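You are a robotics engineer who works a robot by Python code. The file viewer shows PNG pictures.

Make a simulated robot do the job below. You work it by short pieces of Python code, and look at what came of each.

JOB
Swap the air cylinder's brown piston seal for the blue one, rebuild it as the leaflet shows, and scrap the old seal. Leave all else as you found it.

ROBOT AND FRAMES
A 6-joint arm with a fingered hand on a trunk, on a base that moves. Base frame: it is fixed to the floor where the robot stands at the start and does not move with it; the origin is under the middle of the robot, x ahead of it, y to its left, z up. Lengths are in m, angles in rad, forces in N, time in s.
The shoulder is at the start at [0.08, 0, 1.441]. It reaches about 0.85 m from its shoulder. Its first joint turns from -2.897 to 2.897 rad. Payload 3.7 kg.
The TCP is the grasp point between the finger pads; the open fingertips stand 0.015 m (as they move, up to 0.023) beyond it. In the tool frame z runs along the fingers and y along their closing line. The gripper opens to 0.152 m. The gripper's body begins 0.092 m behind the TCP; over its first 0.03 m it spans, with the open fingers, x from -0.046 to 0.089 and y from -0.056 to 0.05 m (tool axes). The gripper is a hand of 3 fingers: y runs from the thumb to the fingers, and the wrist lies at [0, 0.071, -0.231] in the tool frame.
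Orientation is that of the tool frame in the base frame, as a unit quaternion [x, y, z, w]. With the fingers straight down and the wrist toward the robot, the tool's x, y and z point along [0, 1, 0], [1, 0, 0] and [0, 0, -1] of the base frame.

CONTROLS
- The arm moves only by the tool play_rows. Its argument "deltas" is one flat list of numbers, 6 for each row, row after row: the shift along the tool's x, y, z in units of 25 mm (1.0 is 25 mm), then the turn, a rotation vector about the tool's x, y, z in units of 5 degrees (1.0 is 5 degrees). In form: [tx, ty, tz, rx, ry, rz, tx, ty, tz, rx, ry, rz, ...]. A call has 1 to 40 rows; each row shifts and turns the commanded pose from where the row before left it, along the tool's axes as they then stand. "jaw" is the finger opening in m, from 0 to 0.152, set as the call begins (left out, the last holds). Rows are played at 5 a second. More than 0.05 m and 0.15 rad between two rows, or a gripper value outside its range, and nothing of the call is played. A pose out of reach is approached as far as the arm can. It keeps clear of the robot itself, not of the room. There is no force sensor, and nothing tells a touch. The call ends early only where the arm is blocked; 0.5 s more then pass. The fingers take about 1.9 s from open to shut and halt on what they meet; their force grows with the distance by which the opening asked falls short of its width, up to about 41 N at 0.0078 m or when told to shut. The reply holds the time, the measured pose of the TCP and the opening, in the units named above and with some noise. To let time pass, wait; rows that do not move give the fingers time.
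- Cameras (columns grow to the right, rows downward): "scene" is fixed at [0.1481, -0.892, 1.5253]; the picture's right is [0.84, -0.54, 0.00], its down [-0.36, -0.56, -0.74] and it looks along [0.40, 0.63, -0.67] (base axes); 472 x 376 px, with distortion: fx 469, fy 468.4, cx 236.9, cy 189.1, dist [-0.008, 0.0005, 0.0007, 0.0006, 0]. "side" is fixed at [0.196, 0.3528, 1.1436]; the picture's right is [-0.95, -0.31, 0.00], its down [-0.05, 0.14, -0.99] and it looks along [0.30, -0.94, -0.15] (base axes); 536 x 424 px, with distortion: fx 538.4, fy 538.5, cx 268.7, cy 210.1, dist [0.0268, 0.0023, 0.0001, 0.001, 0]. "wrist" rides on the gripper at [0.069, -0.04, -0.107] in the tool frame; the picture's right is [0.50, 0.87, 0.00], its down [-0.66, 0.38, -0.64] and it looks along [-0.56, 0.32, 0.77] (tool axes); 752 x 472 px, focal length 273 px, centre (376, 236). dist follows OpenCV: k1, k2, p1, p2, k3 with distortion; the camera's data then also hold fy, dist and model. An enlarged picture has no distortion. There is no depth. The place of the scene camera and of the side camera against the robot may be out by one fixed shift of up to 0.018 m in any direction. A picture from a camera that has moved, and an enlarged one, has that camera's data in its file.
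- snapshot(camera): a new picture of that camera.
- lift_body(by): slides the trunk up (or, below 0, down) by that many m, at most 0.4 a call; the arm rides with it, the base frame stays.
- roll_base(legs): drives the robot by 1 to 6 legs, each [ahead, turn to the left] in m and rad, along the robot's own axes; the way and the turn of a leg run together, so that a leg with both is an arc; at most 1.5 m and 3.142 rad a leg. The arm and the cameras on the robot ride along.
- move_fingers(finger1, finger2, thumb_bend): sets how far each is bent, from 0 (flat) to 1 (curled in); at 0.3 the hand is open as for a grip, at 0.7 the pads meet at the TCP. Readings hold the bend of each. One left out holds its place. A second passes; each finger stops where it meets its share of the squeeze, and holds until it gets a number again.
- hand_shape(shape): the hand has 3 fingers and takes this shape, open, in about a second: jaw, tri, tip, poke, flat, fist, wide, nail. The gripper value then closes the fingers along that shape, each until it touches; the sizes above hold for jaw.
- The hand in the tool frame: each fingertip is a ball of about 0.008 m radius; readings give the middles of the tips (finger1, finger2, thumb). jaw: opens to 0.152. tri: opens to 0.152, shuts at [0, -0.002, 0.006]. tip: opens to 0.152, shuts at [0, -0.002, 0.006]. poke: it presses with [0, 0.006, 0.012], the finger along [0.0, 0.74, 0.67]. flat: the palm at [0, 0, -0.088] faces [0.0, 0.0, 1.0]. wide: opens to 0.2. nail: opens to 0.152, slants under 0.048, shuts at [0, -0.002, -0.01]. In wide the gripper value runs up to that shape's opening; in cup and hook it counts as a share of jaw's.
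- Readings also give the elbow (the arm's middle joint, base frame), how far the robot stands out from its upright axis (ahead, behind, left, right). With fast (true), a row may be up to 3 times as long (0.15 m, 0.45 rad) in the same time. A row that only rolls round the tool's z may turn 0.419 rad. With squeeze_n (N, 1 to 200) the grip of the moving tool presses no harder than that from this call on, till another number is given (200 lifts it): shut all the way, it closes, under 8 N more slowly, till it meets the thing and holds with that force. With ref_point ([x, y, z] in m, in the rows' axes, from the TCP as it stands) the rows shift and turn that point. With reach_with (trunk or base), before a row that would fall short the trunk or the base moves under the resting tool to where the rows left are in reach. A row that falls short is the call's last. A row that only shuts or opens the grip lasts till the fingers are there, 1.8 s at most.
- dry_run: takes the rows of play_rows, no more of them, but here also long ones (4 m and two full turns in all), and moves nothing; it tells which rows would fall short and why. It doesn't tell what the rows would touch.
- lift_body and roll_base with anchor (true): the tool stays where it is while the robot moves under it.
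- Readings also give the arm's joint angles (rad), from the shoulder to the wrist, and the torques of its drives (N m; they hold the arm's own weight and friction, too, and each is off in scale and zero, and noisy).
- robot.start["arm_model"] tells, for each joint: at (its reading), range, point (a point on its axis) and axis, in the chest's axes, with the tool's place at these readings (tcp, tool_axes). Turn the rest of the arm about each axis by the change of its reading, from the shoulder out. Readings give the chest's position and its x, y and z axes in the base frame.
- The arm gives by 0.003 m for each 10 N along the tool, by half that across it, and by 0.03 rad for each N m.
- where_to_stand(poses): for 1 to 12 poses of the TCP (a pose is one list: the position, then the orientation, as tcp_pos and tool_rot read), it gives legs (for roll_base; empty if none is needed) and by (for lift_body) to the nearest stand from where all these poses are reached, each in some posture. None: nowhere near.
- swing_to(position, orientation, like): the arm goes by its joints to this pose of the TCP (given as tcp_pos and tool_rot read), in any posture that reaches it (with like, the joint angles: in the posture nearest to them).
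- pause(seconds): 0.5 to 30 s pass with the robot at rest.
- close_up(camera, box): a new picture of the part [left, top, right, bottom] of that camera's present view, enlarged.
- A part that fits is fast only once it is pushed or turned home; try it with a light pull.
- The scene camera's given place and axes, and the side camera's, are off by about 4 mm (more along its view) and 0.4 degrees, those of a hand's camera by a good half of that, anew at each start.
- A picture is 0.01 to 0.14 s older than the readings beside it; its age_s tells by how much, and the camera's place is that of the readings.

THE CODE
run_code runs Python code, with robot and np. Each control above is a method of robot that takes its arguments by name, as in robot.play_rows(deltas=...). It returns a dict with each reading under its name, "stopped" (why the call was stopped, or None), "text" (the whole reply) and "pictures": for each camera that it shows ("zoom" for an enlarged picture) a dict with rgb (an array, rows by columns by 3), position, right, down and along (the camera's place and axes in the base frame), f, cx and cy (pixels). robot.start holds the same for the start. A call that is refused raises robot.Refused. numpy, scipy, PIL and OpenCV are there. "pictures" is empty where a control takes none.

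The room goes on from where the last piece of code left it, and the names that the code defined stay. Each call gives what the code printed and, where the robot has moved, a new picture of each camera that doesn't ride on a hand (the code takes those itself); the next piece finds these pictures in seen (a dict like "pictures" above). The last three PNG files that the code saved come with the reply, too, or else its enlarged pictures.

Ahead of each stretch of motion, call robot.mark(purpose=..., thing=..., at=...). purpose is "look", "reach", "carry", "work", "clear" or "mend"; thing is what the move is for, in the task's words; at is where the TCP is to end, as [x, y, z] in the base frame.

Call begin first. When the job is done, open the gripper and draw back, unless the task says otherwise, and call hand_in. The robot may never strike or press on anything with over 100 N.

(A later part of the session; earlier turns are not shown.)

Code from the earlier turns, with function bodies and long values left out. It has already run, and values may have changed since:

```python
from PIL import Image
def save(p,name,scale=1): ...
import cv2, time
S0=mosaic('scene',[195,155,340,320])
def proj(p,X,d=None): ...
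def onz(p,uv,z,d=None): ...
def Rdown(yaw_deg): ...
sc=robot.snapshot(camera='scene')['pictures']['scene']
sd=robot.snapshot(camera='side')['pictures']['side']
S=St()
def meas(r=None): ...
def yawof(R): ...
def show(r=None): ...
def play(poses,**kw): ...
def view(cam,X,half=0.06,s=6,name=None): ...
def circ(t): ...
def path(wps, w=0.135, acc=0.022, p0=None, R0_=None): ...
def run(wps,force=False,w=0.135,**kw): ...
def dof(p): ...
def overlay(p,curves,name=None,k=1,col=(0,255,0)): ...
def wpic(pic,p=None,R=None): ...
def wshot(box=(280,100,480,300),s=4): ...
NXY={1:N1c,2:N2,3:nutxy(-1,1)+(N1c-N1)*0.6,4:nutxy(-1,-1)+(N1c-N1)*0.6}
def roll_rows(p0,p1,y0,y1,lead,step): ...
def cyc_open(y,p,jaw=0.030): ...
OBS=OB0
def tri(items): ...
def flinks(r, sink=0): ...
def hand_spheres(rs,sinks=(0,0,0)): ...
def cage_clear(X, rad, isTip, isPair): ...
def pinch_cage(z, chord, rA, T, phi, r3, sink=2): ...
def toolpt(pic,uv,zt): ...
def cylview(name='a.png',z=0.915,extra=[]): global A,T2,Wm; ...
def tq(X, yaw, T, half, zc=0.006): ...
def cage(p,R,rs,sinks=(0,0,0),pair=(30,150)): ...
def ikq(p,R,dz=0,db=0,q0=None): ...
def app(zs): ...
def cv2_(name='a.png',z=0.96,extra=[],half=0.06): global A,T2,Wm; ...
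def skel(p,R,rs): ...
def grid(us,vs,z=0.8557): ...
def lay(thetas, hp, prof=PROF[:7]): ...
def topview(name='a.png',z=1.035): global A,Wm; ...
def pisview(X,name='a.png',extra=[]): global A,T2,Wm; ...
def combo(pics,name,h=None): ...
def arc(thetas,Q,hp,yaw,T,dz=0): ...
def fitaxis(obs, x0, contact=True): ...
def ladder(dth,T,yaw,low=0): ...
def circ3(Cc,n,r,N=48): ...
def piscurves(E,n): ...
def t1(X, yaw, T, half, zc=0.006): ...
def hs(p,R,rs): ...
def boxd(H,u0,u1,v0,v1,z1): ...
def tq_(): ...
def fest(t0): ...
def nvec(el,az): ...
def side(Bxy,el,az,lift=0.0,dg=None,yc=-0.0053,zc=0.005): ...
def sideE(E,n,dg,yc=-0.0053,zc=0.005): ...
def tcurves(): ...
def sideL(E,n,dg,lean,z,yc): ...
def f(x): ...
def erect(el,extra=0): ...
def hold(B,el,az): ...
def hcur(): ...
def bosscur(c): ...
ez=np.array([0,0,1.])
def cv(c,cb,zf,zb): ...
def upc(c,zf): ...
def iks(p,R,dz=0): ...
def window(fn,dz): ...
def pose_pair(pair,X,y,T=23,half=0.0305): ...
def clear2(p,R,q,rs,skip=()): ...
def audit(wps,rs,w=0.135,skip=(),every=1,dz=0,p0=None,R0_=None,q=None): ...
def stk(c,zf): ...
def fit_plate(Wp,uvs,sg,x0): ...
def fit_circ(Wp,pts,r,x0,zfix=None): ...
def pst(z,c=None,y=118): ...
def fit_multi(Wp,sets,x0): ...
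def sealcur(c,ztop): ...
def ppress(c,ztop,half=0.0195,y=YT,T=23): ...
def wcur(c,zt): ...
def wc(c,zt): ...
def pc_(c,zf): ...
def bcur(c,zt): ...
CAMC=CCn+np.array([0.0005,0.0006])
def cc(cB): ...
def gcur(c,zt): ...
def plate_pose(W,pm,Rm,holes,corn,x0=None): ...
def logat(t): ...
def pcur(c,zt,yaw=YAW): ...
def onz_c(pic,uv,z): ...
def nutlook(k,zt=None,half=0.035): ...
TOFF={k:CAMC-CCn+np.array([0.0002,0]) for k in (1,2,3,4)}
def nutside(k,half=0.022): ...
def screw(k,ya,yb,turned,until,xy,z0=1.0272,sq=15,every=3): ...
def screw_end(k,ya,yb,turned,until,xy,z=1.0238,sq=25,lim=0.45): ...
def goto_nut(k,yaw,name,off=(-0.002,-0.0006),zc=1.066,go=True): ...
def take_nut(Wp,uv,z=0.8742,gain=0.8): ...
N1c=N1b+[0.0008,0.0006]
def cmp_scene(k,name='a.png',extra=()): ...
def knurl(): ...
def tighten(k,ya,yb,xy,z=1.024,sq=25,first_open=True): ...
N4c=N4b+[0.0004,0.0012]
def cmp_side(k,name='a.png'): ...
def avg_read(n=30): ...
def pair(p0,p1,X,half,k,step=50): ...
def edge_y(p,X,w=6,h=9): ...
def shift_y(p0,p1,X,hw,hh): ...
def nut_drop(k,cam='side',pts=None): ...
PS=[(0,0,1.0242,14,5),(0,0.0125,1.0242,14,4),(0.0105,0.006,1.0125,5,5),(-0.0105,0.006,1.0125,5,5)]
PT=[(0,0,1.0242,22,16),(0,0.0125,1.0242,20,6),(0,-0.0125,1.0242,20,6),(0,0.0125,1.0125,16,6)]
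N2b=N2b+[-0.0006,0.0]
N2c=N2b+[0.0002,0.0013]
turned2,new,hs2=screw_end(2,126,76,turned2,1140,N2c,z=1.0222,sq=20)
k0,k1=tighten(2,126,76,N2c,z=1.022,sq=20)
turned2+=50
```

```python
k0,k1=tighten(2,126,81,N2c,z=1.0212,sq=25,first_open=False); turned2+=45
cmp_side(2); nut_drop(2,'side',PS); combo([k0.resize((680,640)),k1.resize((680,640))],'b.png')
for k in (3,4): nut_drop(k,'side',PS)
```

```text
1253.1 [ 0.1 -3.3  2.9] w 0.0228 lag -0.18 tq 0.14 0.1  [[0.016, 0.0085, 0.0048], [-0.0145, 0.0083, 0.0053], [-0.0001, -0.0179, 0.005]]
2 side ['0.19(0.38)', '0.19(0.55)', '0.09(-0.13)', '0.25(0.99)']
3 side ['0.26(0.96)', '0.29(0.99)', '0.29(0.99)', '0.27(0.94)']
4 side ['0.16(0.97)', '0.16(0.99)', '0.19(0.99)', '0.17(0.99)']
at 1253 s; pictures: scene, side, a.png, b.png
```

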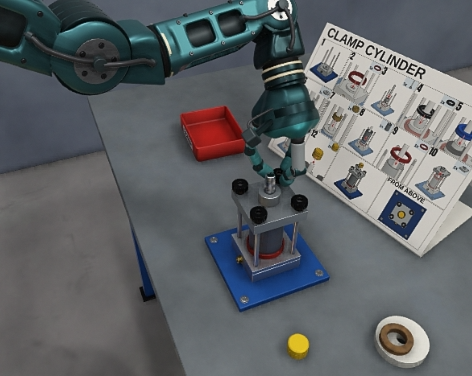

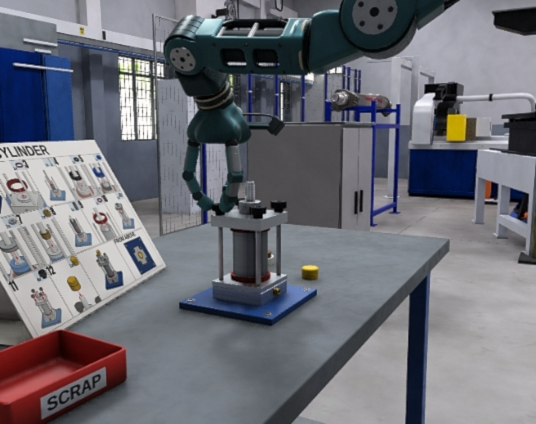

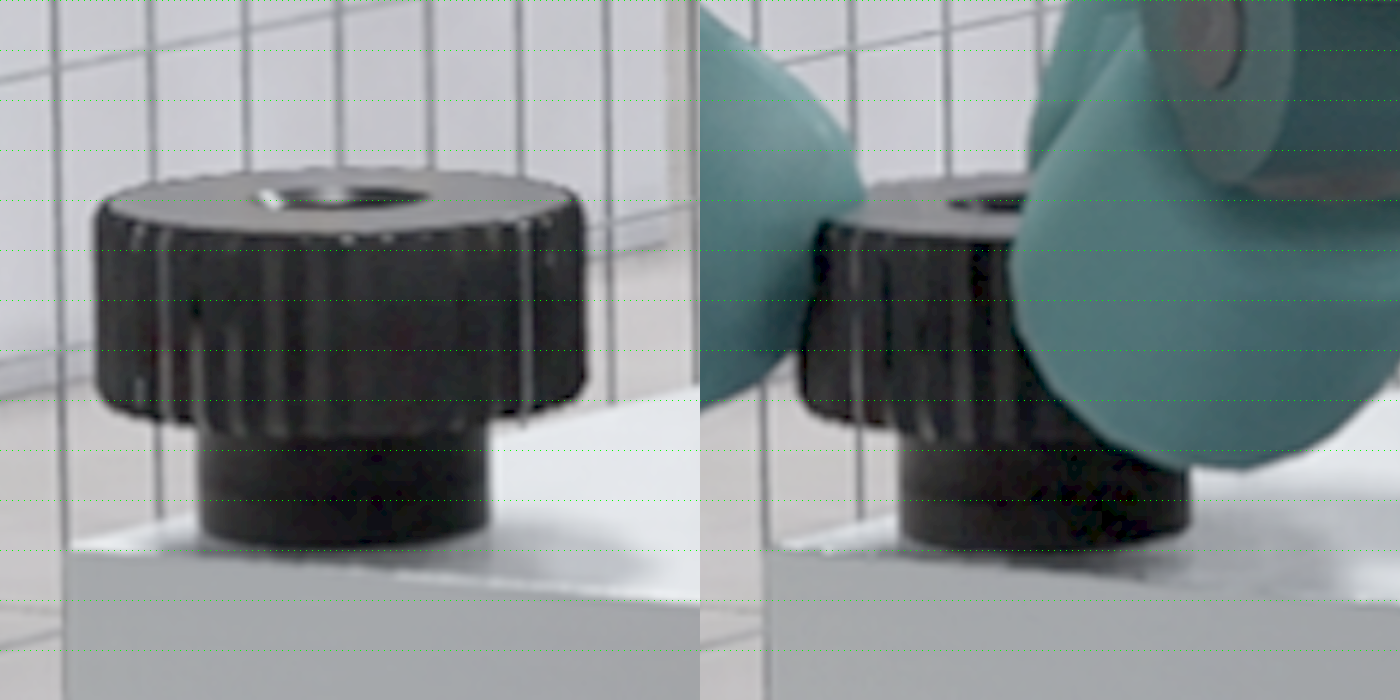

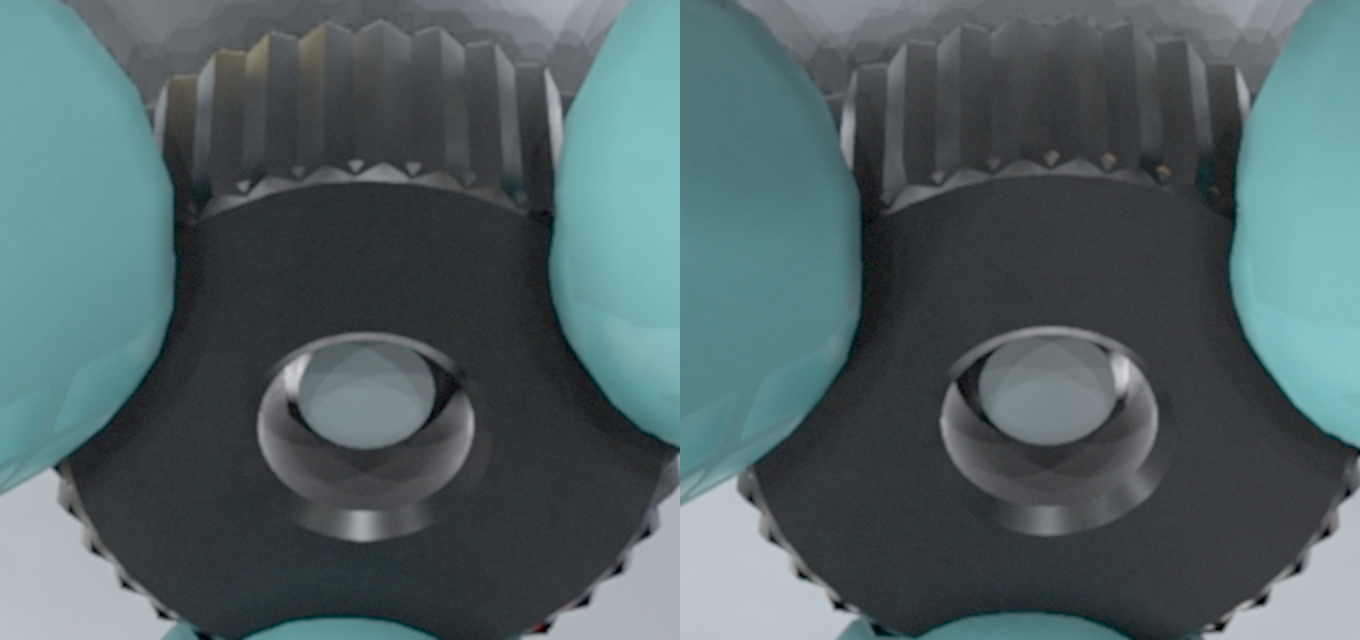

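```python
for k in (1,3,4): nut_drop(k,'scene',PT)
nut_drop(1,'side',PS)
def phase(p,k,cam):
    c={'side':sd,'scene':sc}[cam]; a=np.radians(np.arange(0,360,0.5)); X=np.r_[NXY[k]+TOFF[k],1.0232]
    best=None
    for r_ in (0.0122,0.0126,0.013):
        uv=proj(p,X+r_*np.c_[np.cos(a),np.sin(a),0*a],dof(p)).astype(np.float32); g=cv2.remap(p['rgb'].mean(2).astype(np.float32),uv[:,0:1],uv[:,1:2],cv2.INTER_CUBIC)[:,0]
        tw=np.arctan2(*(c['position'][:2]-X[:2])[::-1]); w=np.clip(-np.cos(a-tw),0,None)
        z=((g-cv2.blur(g[:,None],(1,21))[:,0])*w*np.exp(36j*a)).sum()
        if best is None or abs(z)>abs(best): best=z
    return round(np.degrees(np.angle(best))/36,1),round(abs(best))
for k in (1,3,4):
    B=view('scene',np.r_[NXY[k]+TOFF[k],1.016],0.028); print(k,phase(S0,k,'scene'),phase(B,k,'scene'))
cmp_scene(1,'a.png')
```

```text
1 scene ['0.23(0.95)', '0.29(0.65)', '0.30(0.72)', '0.26(0.84)']
3 scene ['0.29(0.94)', '0.39(0.97)', '0.37(0.99)', '0.36(0.93)']
4 scene ['0.25(0.91)', '0.25(0.90)', '0.34(0.97)', '0.22(0.95)']
1 side ['0.16(0.97)', '0.17(0.96)', '0.23(0.97)', '0.17(0.98)']
1 (np.float64(-0.6), 386) (np.float64(3.8), 810)
3 (np.float64(-0.4), 842) (np.float64(-3.3), 740)
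4 (np.float64(4.2), 985) (np.float64(-4.5), 2588)
at 1253 s; pictures: a.png
```

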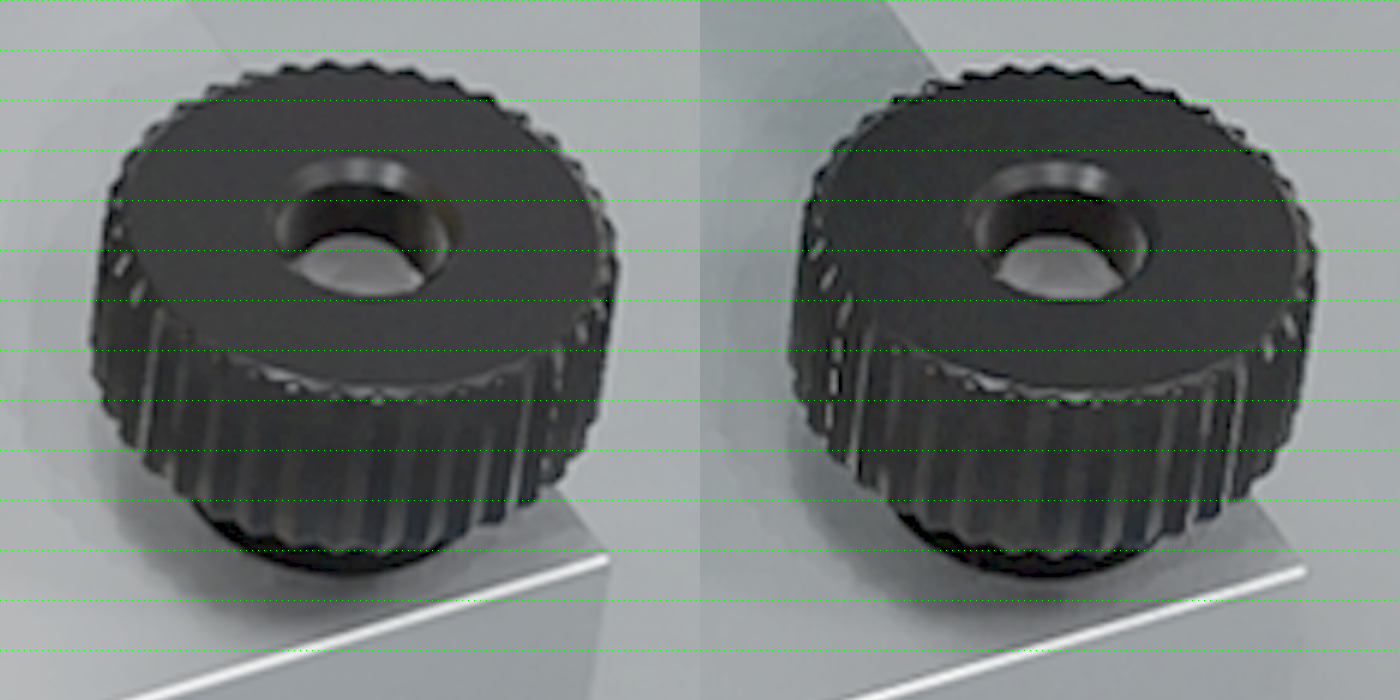

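```python
def hop(xy,z,yaw,out,name,ymid=None,go=True):
    p1=S.p+[0,0,0.001]; R1=S.R.copy(); y0=yawof(R1); out=np.array(out); ym=ymid or 0.5*(y0+yaw)
    wps=[(np.r_[p1[:2]+0.15*out,1.06],Rdown(y0+0.3*(ym-y0)),0.018,0.02),(np.r_[0.5*(p1[:2]+xy)+out,1.08],Rdown(ym),0.025,0.025),(np.r_[xy+0.12*out,1.06],Rdown(yaw-0.15*(yaw-ym)),0.018,0.025),(np.r_[xy,z],Rdown(yaw),0,0.014)]
    pl=path(wps,p0=p1,R0_=R1); print([(round(p[2]*1000),round(yawof(R)),cage(p,R,[25]*3)['rod']) for p,R in pl]); audit(wps,[0.025]*3,p0=p1,R0_=R1)
    if not go: return
    robot.mark(purpose='reach',thing=name,at=[xy[0],xy[1],z]); play([(p1,R1)]*2+pl,jaw=0.034); show()
N1d=N1c+[0.0010,-0.0009]
hop(N1d,1.0205,148,[0.018,-0.003],'first thumb nut',go=False)
```

```text
[(1036, 85, 23.2), (1054, 90, 27.7), (1065, 98, 18.5), (1071, 105, 12.1), (1075, 112, 10.6), (1075, 119, 11.7), (1072, 126, 15.3), (1067, 133, 21.8), (1058, 140, 22.5), (1045, 145, 16.9), (1032, 147, 14.9), (1020, 148, 13.2)]
12 rows cyl-4 cyl14 cyl25 rod27 rod28 rod28 rod28 cyl26 cyl18 cyl5 cyl-8 cyl-20
q range [-0.32  0.54  0.    0.89 -0.71 -1.73 -2.8 ] [-0.1   0.81  0.    1.4  -0.23 -1.23 -1.58] max step 0.15
at 1253 s; pictures: none, as the robot has not moved
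```

```python
hop(N1d,1.0205,148,[0.018,-0.003],'first thumb nut')
W=wshot((300,120,460,280),5); pm,Rm=meas(); Wp=wpic(W,pm,Rm)
overlay(Wp,[circ3(np.r_[pm[:2],1.0242],ez,r) for r in (0.013,0.004)],'a.png')
```

```text
[(1036, 85, 23.2), (1054, 90, 27.7), (1065, 98, 18.5), (1071, 105, 12.1), (1075, 112, 10.6), (1075, 119, 11.7), (1072, 126, 15.3), (1067, 133, 21.8), (1058, 140, 22.5), (1045, 145, 16.9), (1032, 147, 14.9), (1020, 148, 13.2)]
12 rows cyl-4 cyl14 cyl25 rod27 rod28 rod28 rod28 cyl26 cyl18 cyl5 cyl-8 cyl-20
q range [-0.32  0.54  0.    0.89 -0.71 -1.73 -2.8 ] [-0.1   0.81  0.    1.4  -0.23 -1.23 -1.58] max step 0.15
t 1257.2 tcp [ 0.524  -0.4992  1.0224] yaw 147.9 err mm [-2.1  0.4  1.9] deg [ 0.42 -0.29 -0.1 ] w 0.0345 bend [0.61, 0.61, 0.61] chest z 1.4758 stop None
at 1257 s; pictures: scene, side, a.png
```

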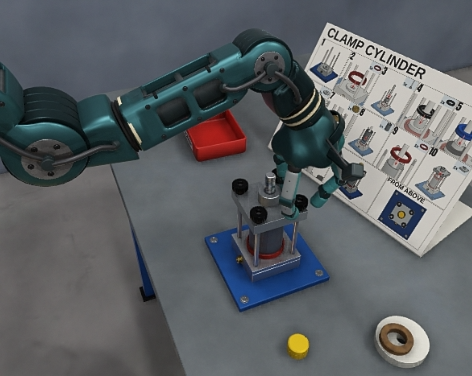

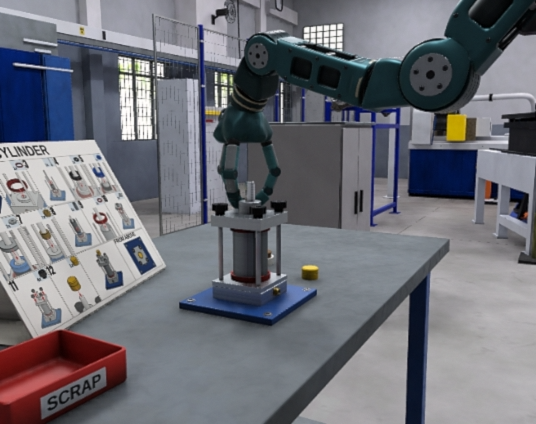

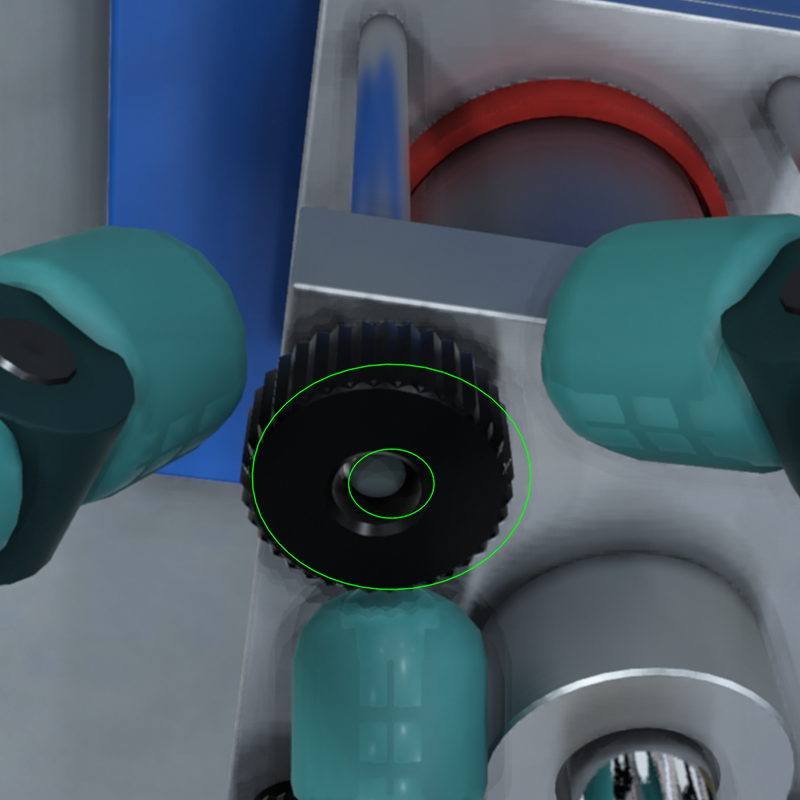

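```python
def final_turn(k,uv,yb,name,sq=25):
    pm,Rm=meas(); d=(onz(Wp,uv,1.0242)[:2]-pm[:2])*0.8; print('offset',(d*1000).round(1))
    p=np.r_[S.p[:2]+d,S.p[2]]
    robot.mark(purpose='work',thing=name,at=list(p))
    play([(p,S.R)]*2,jaw=0.0,squeeze_n=sq); k0=knurl(); a=view('scene',np.r_[NXY[k]+TOFF[k],1.016],0.028)
    play(roll_rows(p,p+[0.0005,0.0008,0],yawof(S.R),yb,0,12)); k1=knurl(); show(); print(S.r['fingertips'])
    combo([k0.resize((680,640)),k1.resize((680,640))],'b.png')
final_turn(1,(377,493),103,'first thumb nut')
nut_drop(1,'scene',PT); nut_drop(1,'side',PS); cmp_scene(1,'a.png'); nut_drop(2,'side',PS); nut_drop(3,'side',PS); nut_drop(4,'side',PS)
```

```text
offset [1.1 0.8]
t 1259.5 tcp [ 0.5271 -0.4984  1.0227] yaw 103.3 err mm [-0.6 -0.4  2.2] deg [ 0.27 -0.32  0.33] w 0.0222 bend [0.65, 0.66, 0.64] chest z 1.4764 stop None
[[0.0172, 0.0098, 0.0061], [-0.0138, 0.0085, 0.0055], [0.0001, -0.0169, 0.0052]]
1 scene ['0.31(0.91)', '0.34(0.69)', '0.68(0.09)', '0.27(0.84)']
1 side ['0.15(0.60)', '0.17(0.94)', '0.24(0.98)', '0.19(0.98)']
2 side ['0.38(0.65)', '0.29(0.91)', '0.18(0.93)', '0.25(0.99)']
3 side ['0.34(0.76)', '0.29(0.88)', '0.29(0.99)', '0.20(0.97)']
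4 side ['0.16(0.97)', '0.17(0.99)', '0.19(0.99)', '0.18(0.99)']
at 1259 s; pictures: scene, side, b.png, a.png
```

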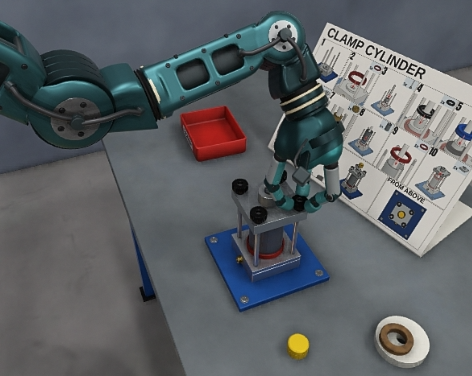

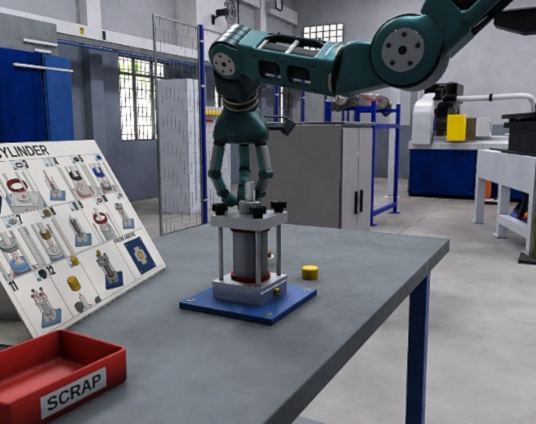

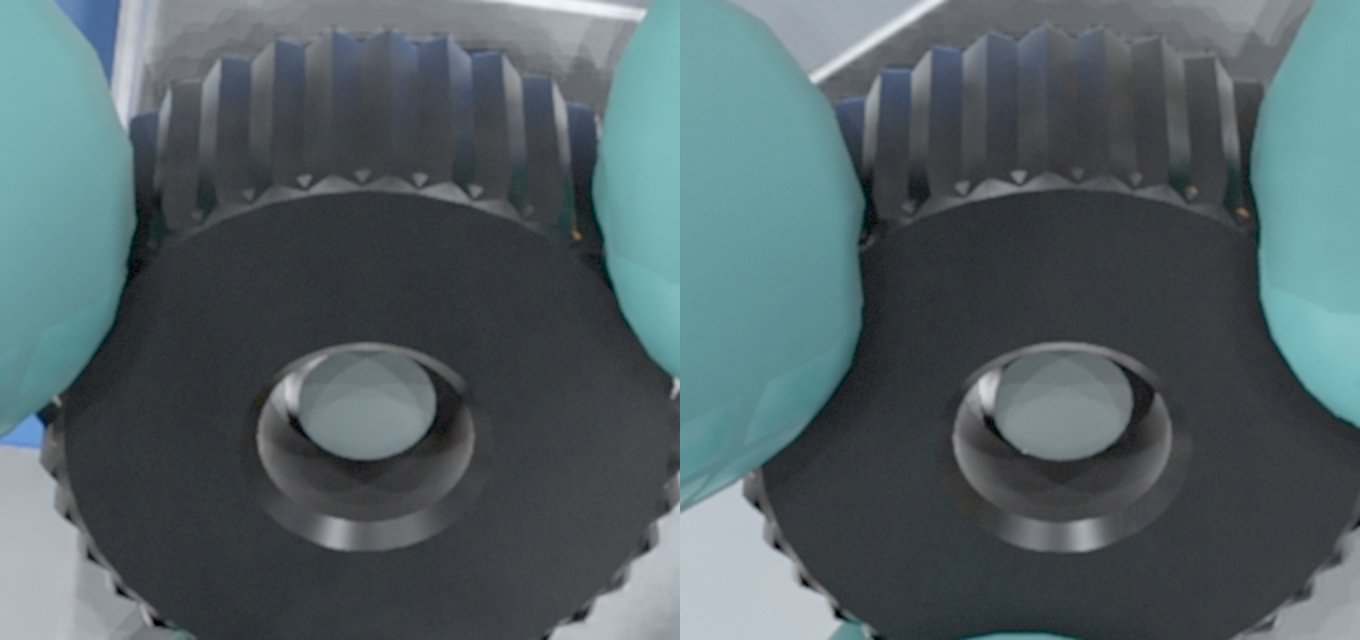

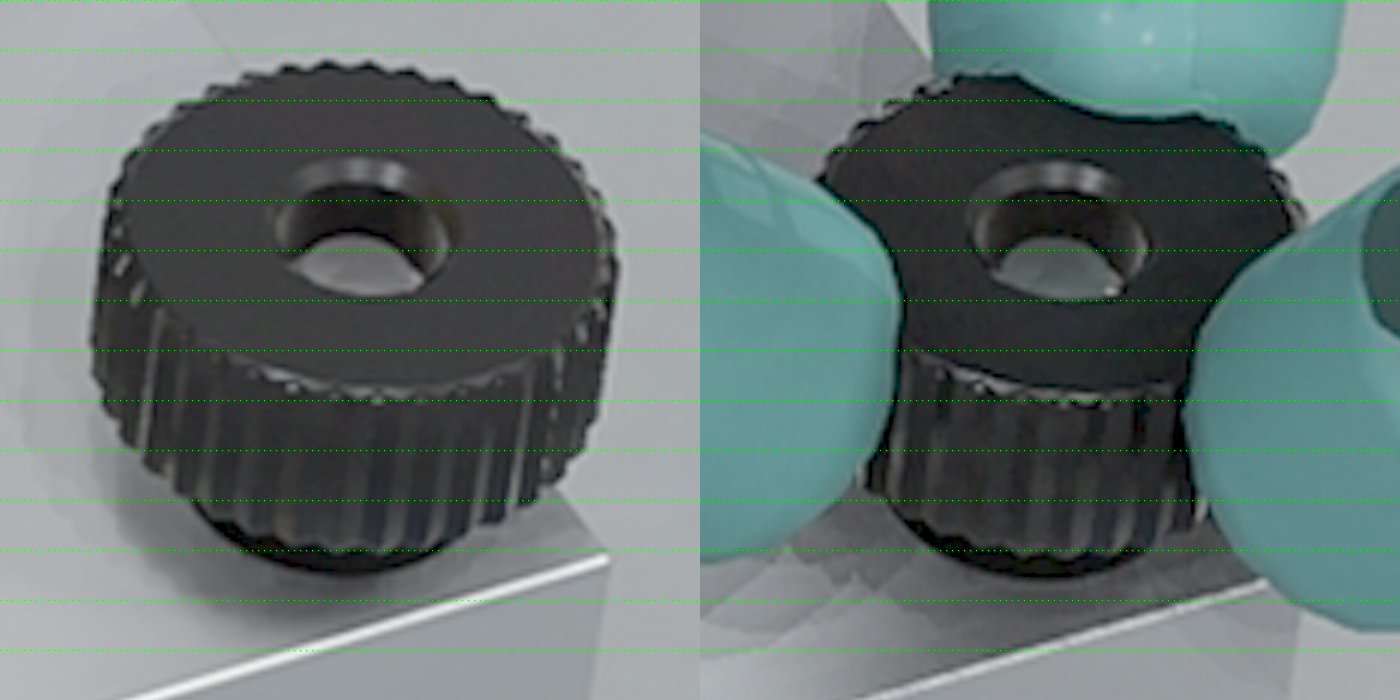

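```python
N4d=N4c+[0.0014,-0.0008]
hop(N4d,1.0198,155,[-0.004,-0.02],'fourth thumb nut',go=False)
```

```text
[(1038, 106, 14.4), (1057, 111, 21.0), (1069, 119, 19.8), (1074, 126, 12.5), (1074, 134, 8.6), (1069, 141, 8.8), (1060, 148, 17.3), (1045, 152, 23.5), (1032, 154, 24.0), (1020, 155, 23.6)]
10 rows cyl-2 cyl16 rod28 rod28 rod26 rod23 cyl20 cyl5 cyl-8 cyl-20
q range [-0.18  0.33  0.    1.17 -0.63 -1.55 -2.96] [-0.08  0.67  0.    1.76 -0.13 -1.34 -2.07] max step 0.17
at 1259 s; pictures: none, as the robot has not moved
```

```python
hop(N4d,1.0198,155,[-0.005,-0.023],'fourth thumb nut')
W=wshot((300,120,460,280),5); pm,Rm=meas(); Wp=wpic(W,pm,Rm)
overlay(Wp,[circ3(np.r_[pm[:2],1.0242],ez,r) for r in (0.013,0.004)],'a.png')
```

```text
[(1038, 106, 14.6), (1057, 111, 21.7), (1069, 119, 20.5), (1074, 126, 14.1), (1074, 134, 10.4), (1069, 141, 9.8), (1060, 148, 17.6), (1045, 152, 23.6), (1032, 154, 24.1), (1020, 155, 23.6)]
10 rows cyl-2 cyl16 cyl29 rod30 rod28 rod24 cyl20 cyl5 cyl-8 cyl-20
q range [-0.18  0.33  0.    1.17 -0.63 -1.55 -2.96] [-0.08  0.67  0.    1.76 -0.13 -1.34 -2.07] max step 0.17
t 1263.1 tcp [ 0.4543 -0.4835  1.022 ] yaw 154.7 err mm [-3.   1.9  2.2] deg [ 0.32 -0.07 -0.32] w 0.0353 bend [0.61, 0.61, 0.61] chest z 1.4759 stop None
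at 1263 s; pictures: scene, side, a.png
```

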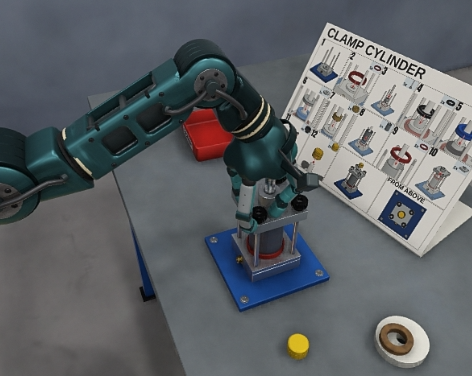

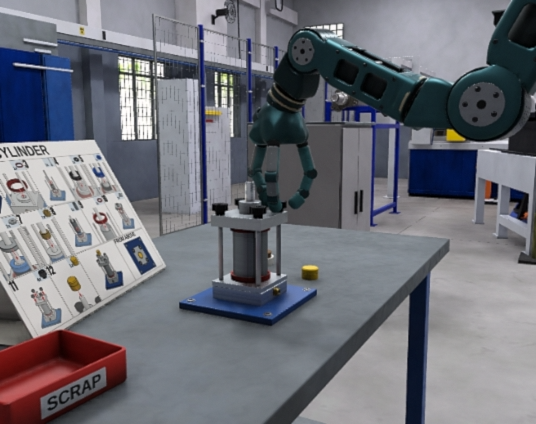

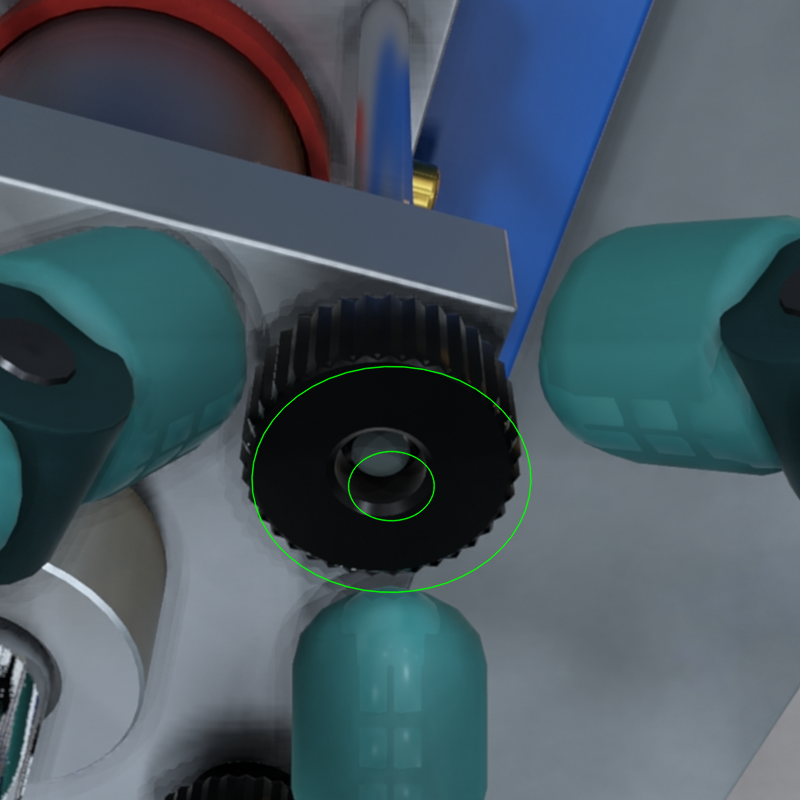

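```python
final_turn(4,(380,472),122,'fourth thumb nut')
nut_drop(4,'scene',PT); nut_drop(4,'side',PS); cmp_side(4,'a.png'); nut_drop(2,'side',PS); nut_drop(3,'side',PS); nut_drop(1,'side',PS)
```

```text
offset [ 0.9 -1.2]
t 1265.3 tcp [ 0.457  -0.486   1.0215] yaw 121.8 err mm [-1.7 -0.2  1.7] deg [ 0.49 -0.46 -0.2 ] w 0.0234 bend [0.66, 0.66, 0.64] chest z 1.4759 stop None
[[0.0169, 0.0088, 0.0056], [-0.0153, 0.0086, 0.0045], [0.0003, -0.018, 0.0042]]
4 scene ['0.31(0.94)', '0.30(0.75)', '-1.35(0.34)', '0.33(0.86)']
4 side ['0.19(0.71)', '0.23(0.90)', '0.26(0.98)', '0.54(0.43)']
2 side ['0.25(0.97)', '0.23(0.97)', '0.29(0.99)', '0.24(0.98)']
3 side ['0.32(0.85)', '0.28(0.97)', '0.30(0.99)', '0.18(0.98)']
1 side ['0.21(0.98)', '0.20(0.98)', '0.23(0.98)', '0.22(0.98)']
at 1265 s; pictures: scene, side, b.png, a.png
```

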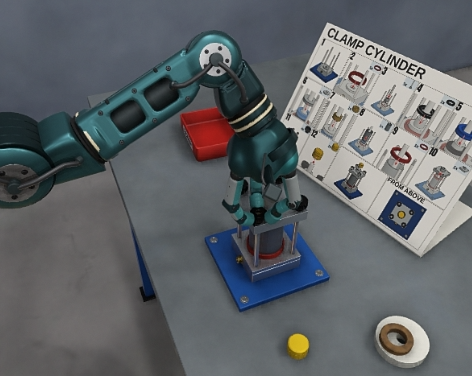

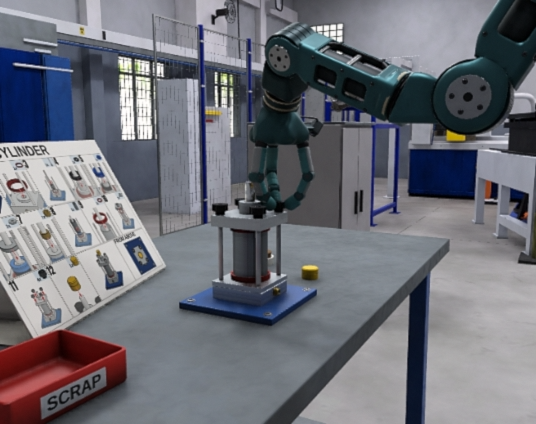

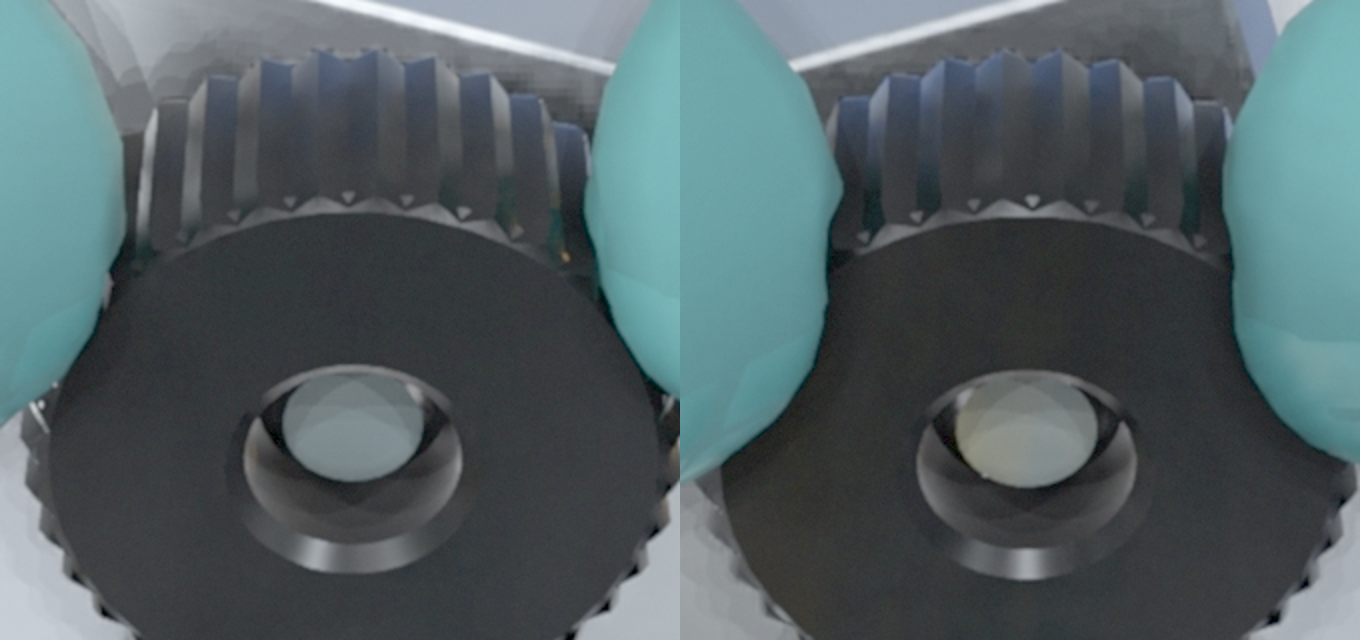

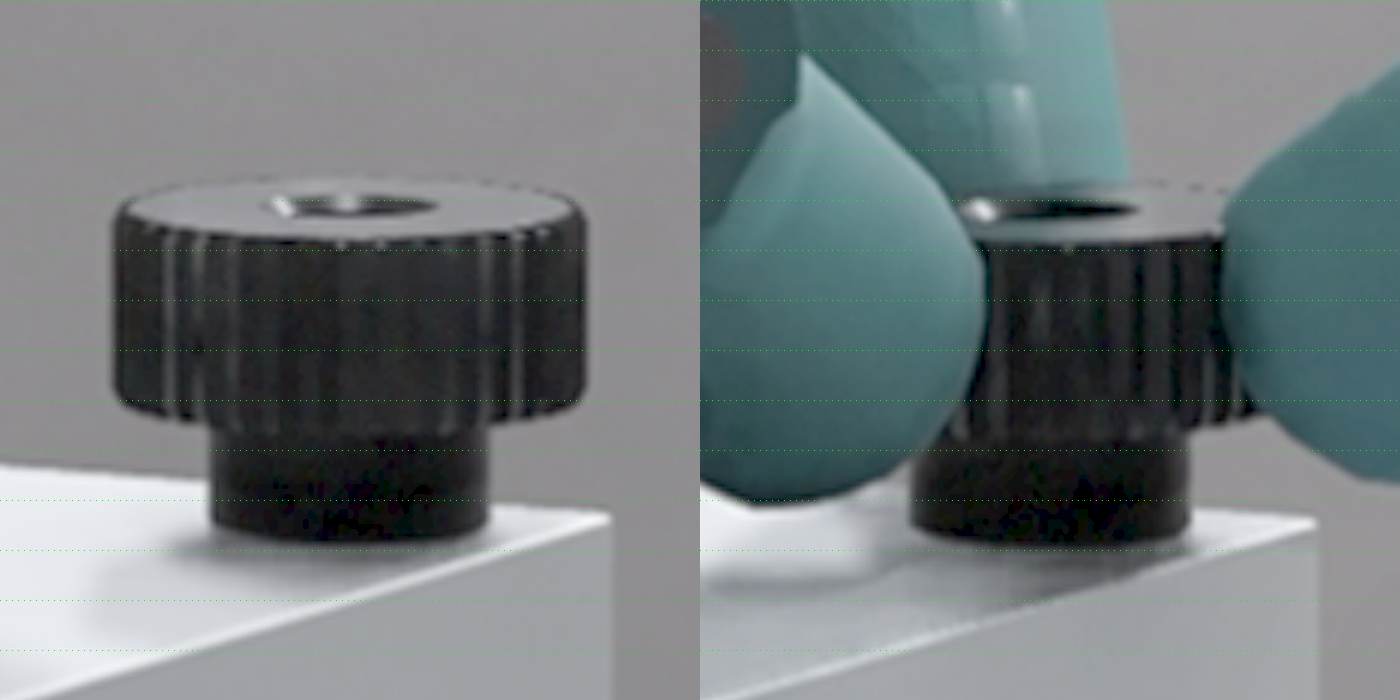

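```python
Bc=view('scene',[0.437,-0.628,0.87],0.035,6)
CAPC=OBS['cap'][0].copy()
overlay(Bc,[circ3(np.r_[CAPC,z],ez,0.0155) for z in (0.8787,0.8557)],'a.png',k=4)
p1=S.p+[0,0,0.001]; R1=S.R.copy(); T=CAPC+[0.0005,-0.0015]
wps=[(np.r_[p1[:2]+[-0.002,-0.002],1.062],Rdown(123),0.018,0.022),(np.r_[T,1.06],Rdown(122),0.06,0.04),(np.r_[T,0.898],Rdown(120),0,0.035)]
Q=audit(wps,[0.03]*3,p0=p1,R0_=R1); print([cage(p,R,[27]*3)['rod'] for p,R in path(wps,p0=p1,R0_=R1)])
```

```text
10 rows cyl-2 cyl20 cyl28 cyl53 cyl71 cyl69 cyl64 cap60 cap26 cap4
q range [-0.16  0.4   0.    1.01 -0.5  -1.61 -2.64] [ 0.17  0.47  0.    1.71 -0.34 -0.91 -2.4 ] max step 0.14
[3.7, 8.6, 31.0, 64.9, 93.2, 105.5, 107.6, 107.7, 107.8, 107.9]
at 1265 s; pictures: a.png
```

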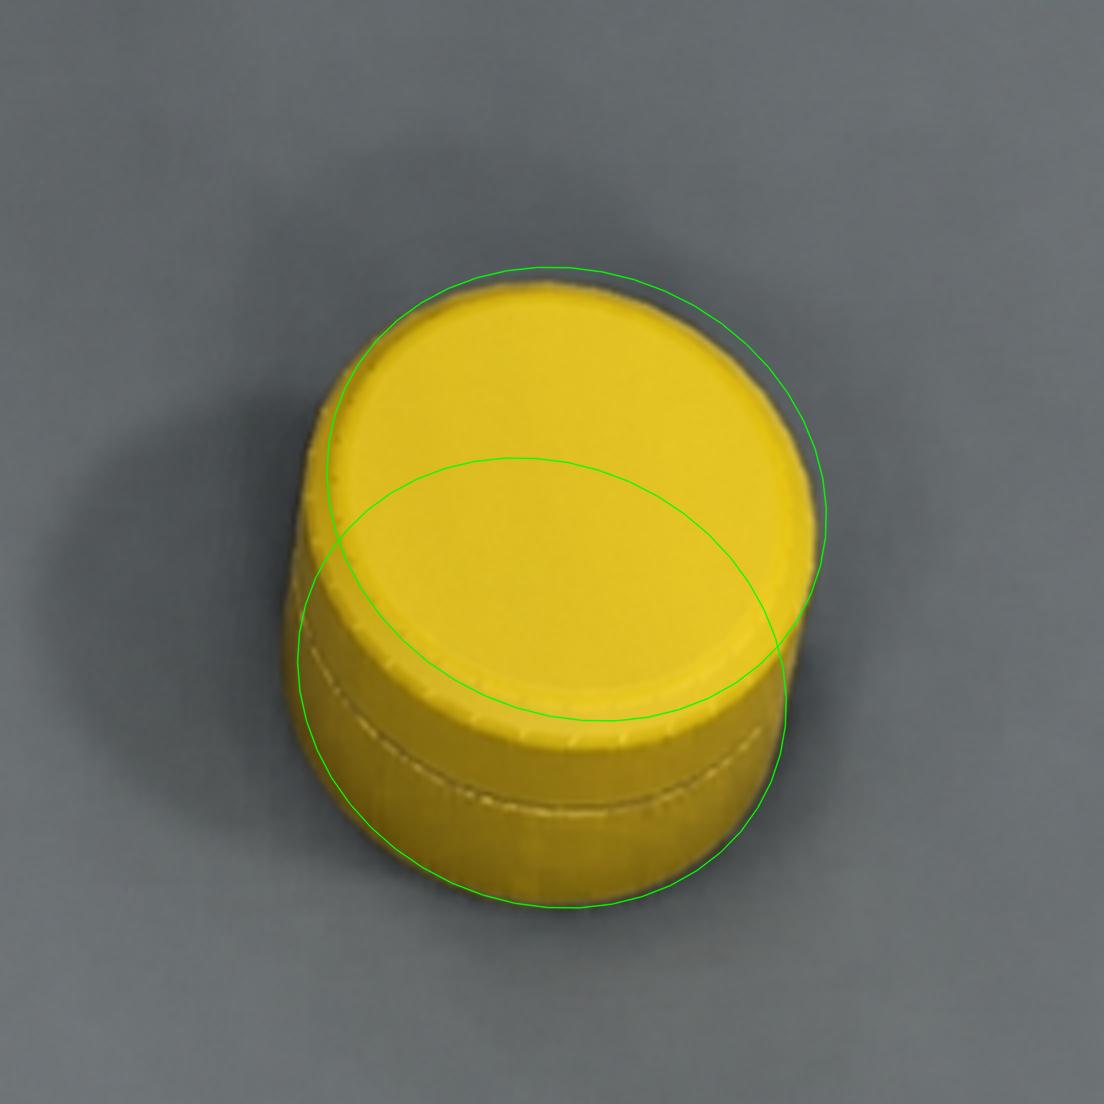

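```python
pl=[(p1,R1)]*2+path(wps,p0=p1,R0_=R1)
robot.mark(purpose='clear',thing='fourth thumb nut',at=[p1[0],p1[1],1.06]); play(pl[:5],jaw=0.033)
robot.mark(purpose='reach',thing='yellow cap',at=[T[0],T[1],0.872]); play(pl[5:],jaw=0.043); show()
W=wshot((300,120,460,280),5); pm,Rm=meas(); Wp=wpic(W,pm,Rm)
overlay(Wp,[circ3(np.r_[pm[:2],0.8787],ez,r) for r in (0.0135,0.002)],'a.png')
```

```text
t 1269.6 tcp [ 0.4367 -0.6271  0.8994] yaw 119.7 err mm [-0.9  2.7  1.4] deg [ 0.53 -0.21 -0.34] w 0.0437 bend [0.59, 0.59, 0.58] chest z 1.4755 stop None
at 1270 s; pictures: scene, side, a.png
```

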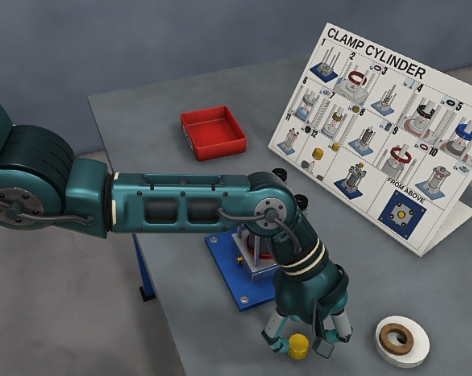

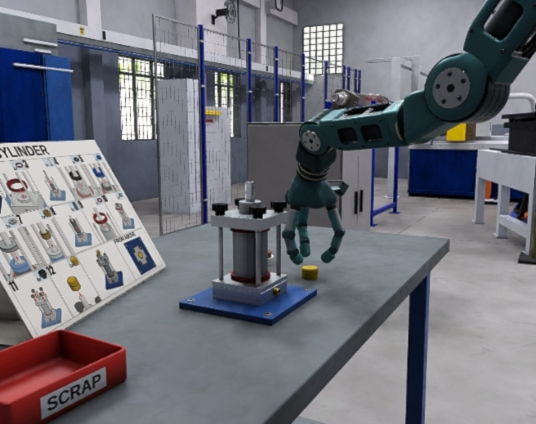

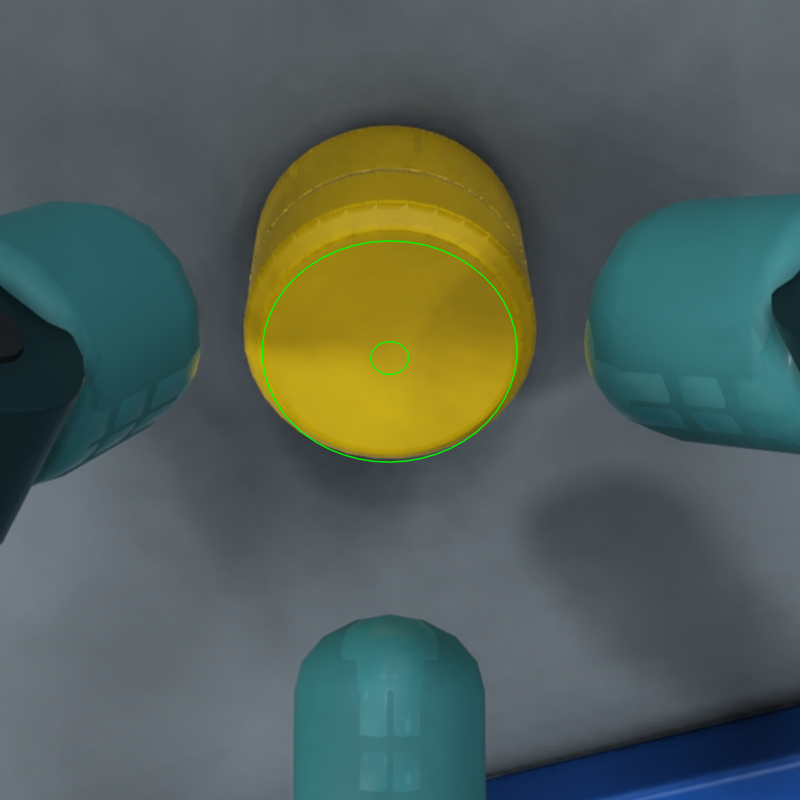

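```python
pc=np.r_[S.p[:2]+[-0.0003,-0.0007],0.8712]
run([(pc,S.R,0,0.01)]); play([(pc,S.R)]*3,jaw=0.0,squeeze_n=18); show(); print(S.r['fingertips'],circ(S.r['fingertips']))
W=wshot((300,120,460,280),5); A=view('side',[0.437,-0.628,0.87],0.04,6); combo([W,Image.fromarray(A['rgb']).resize((800,800),Image.LANCZOS)],'a.png')
KC=np.array([0.4990,-0.4580])
wps=[(np.r_[pc[:2],1.09],Rdown(122),0.08,0.035),(np.r_[KC,1.11],Rdown(125),0.02,0.03),(np.r_[KC,1.082],Rdown(125),0,0.01)]
Q=audit(wps,[0.022]*3,skip=('cap',)); print([tuple((p*1000).round().astype(int).tolist()) for p,_ in path(wps)])
```

```text
t 1270.8 tcp [ 0.4379 -0.6292  0.8728] yaw 119.7 err mm [0.6 1.3 1.6] deg [ 0.42 -0.24 -0.34] w 0.0437 bend [0.59, 0.59, 0.58] chest z 1.4755 stop None
t 1272.3 tcp [ 0.4376 -0.6291  0.8731] yaw 119.7 err mm [0.3 1.4 1.9] deg [ 0.42 -0.24 -0.34] w 0.0301 bend [0.63, 0.64, 0.62] chest z 1.4755 stop None
[[0.019, 0.0108, 0.0051], [-0.0177, 0.0101, 0.0052], [0.0002, -0.0213, 0.0057]] (array([ 0.00085173, -0.0001264 ]), np.float64(0.02118362537608434))
14 rows tabl26 tabl60 cyl64 cyl65 cyl75 cyl87 cyl85 cyl73 cyl63 rod53 rod38 rod31 rod18 rod9
q range [-0.23  0.44  0.    1.   -0.52 -1.68 -2.67] [ 0.17  0.58  0.    1.67 -0.34 -0.9  -2.41] max step 0.17
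[(437, -630, 897), (437, -630, 931), (437, -630, 966), (437, -630, 1000), (438, -628, 1034), (442, -617, 1065), (450, -595, 1086), (459, -569, 1096), (469, -541, 1100), (479, -513, 1104), (489, -486, 1107), (497, -462, 1104), (499, -458, 1091), (499, -458, 1082)]
at 1272 s; pictures: scene, side, a.png
```

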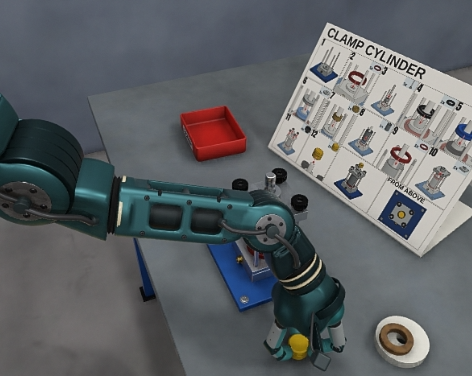

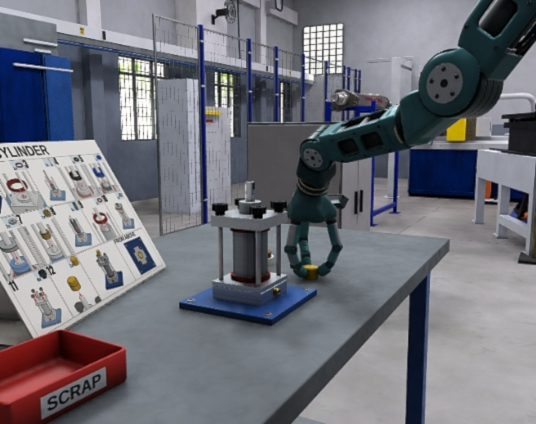

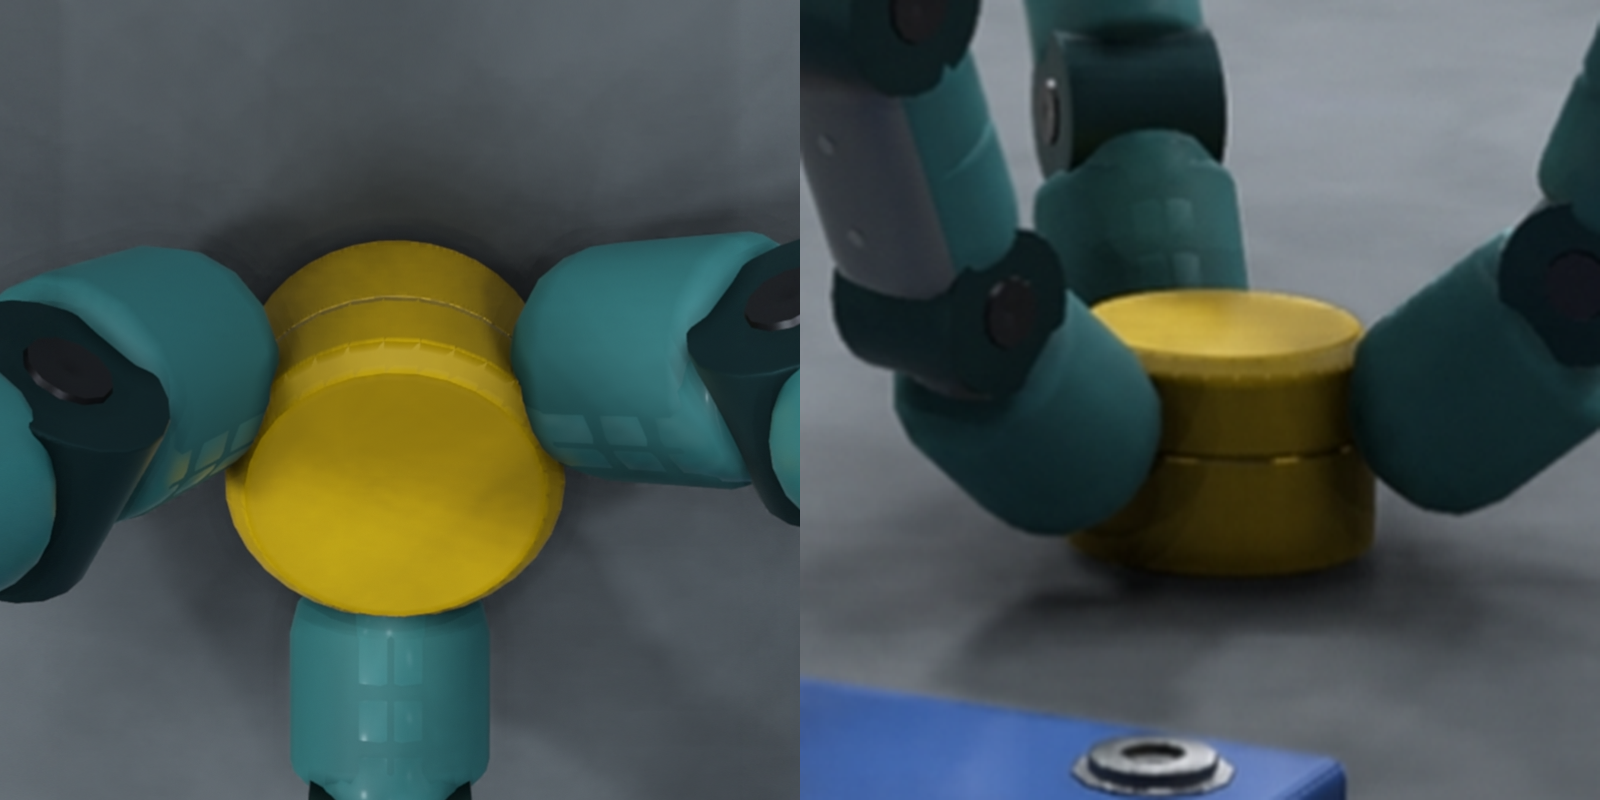

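```python
robot.mark(purpose='carry',thing='yellow cap',at=[KC[0],KC[1],1.06])
wps[-1]=(np.r_[KC,1.080],Rdown(125),0,0.01); run(wps)
def caplook(zt):
    A=view('side',np.r_[CAMC,1.06],0.04); B=view('scene',np.r_[CAMC,1.06],0.04)
    cur=[circ3(np.r_[CAMC,z],ez,r) for z,r in ((zt,0.0138),(zt-0.023,0.0157),(1.045,0.0078),(1.028,0.0078))]
    combo([overlay(A,cur,k=3),overlay(B,cur,k=3)],'a.png'); W=wshot((300,120,460,280),5); save(W,'b.png'); return A,B
A,B=caplook(meas()[0][2]+0.0057)
```

```text
t 1275.6 tcp [ 0.4969 -0.458   1.0812] yaw 124.7 err mm [-2.1  0.   1.2] deg [ 0.61 -0.41 -0.34] w 0.0298 bend [0.63, 0.64, 0.62] chest z 1.4755 stop None
at 1276 s; pictures: scene, side, a.png, b.png
```

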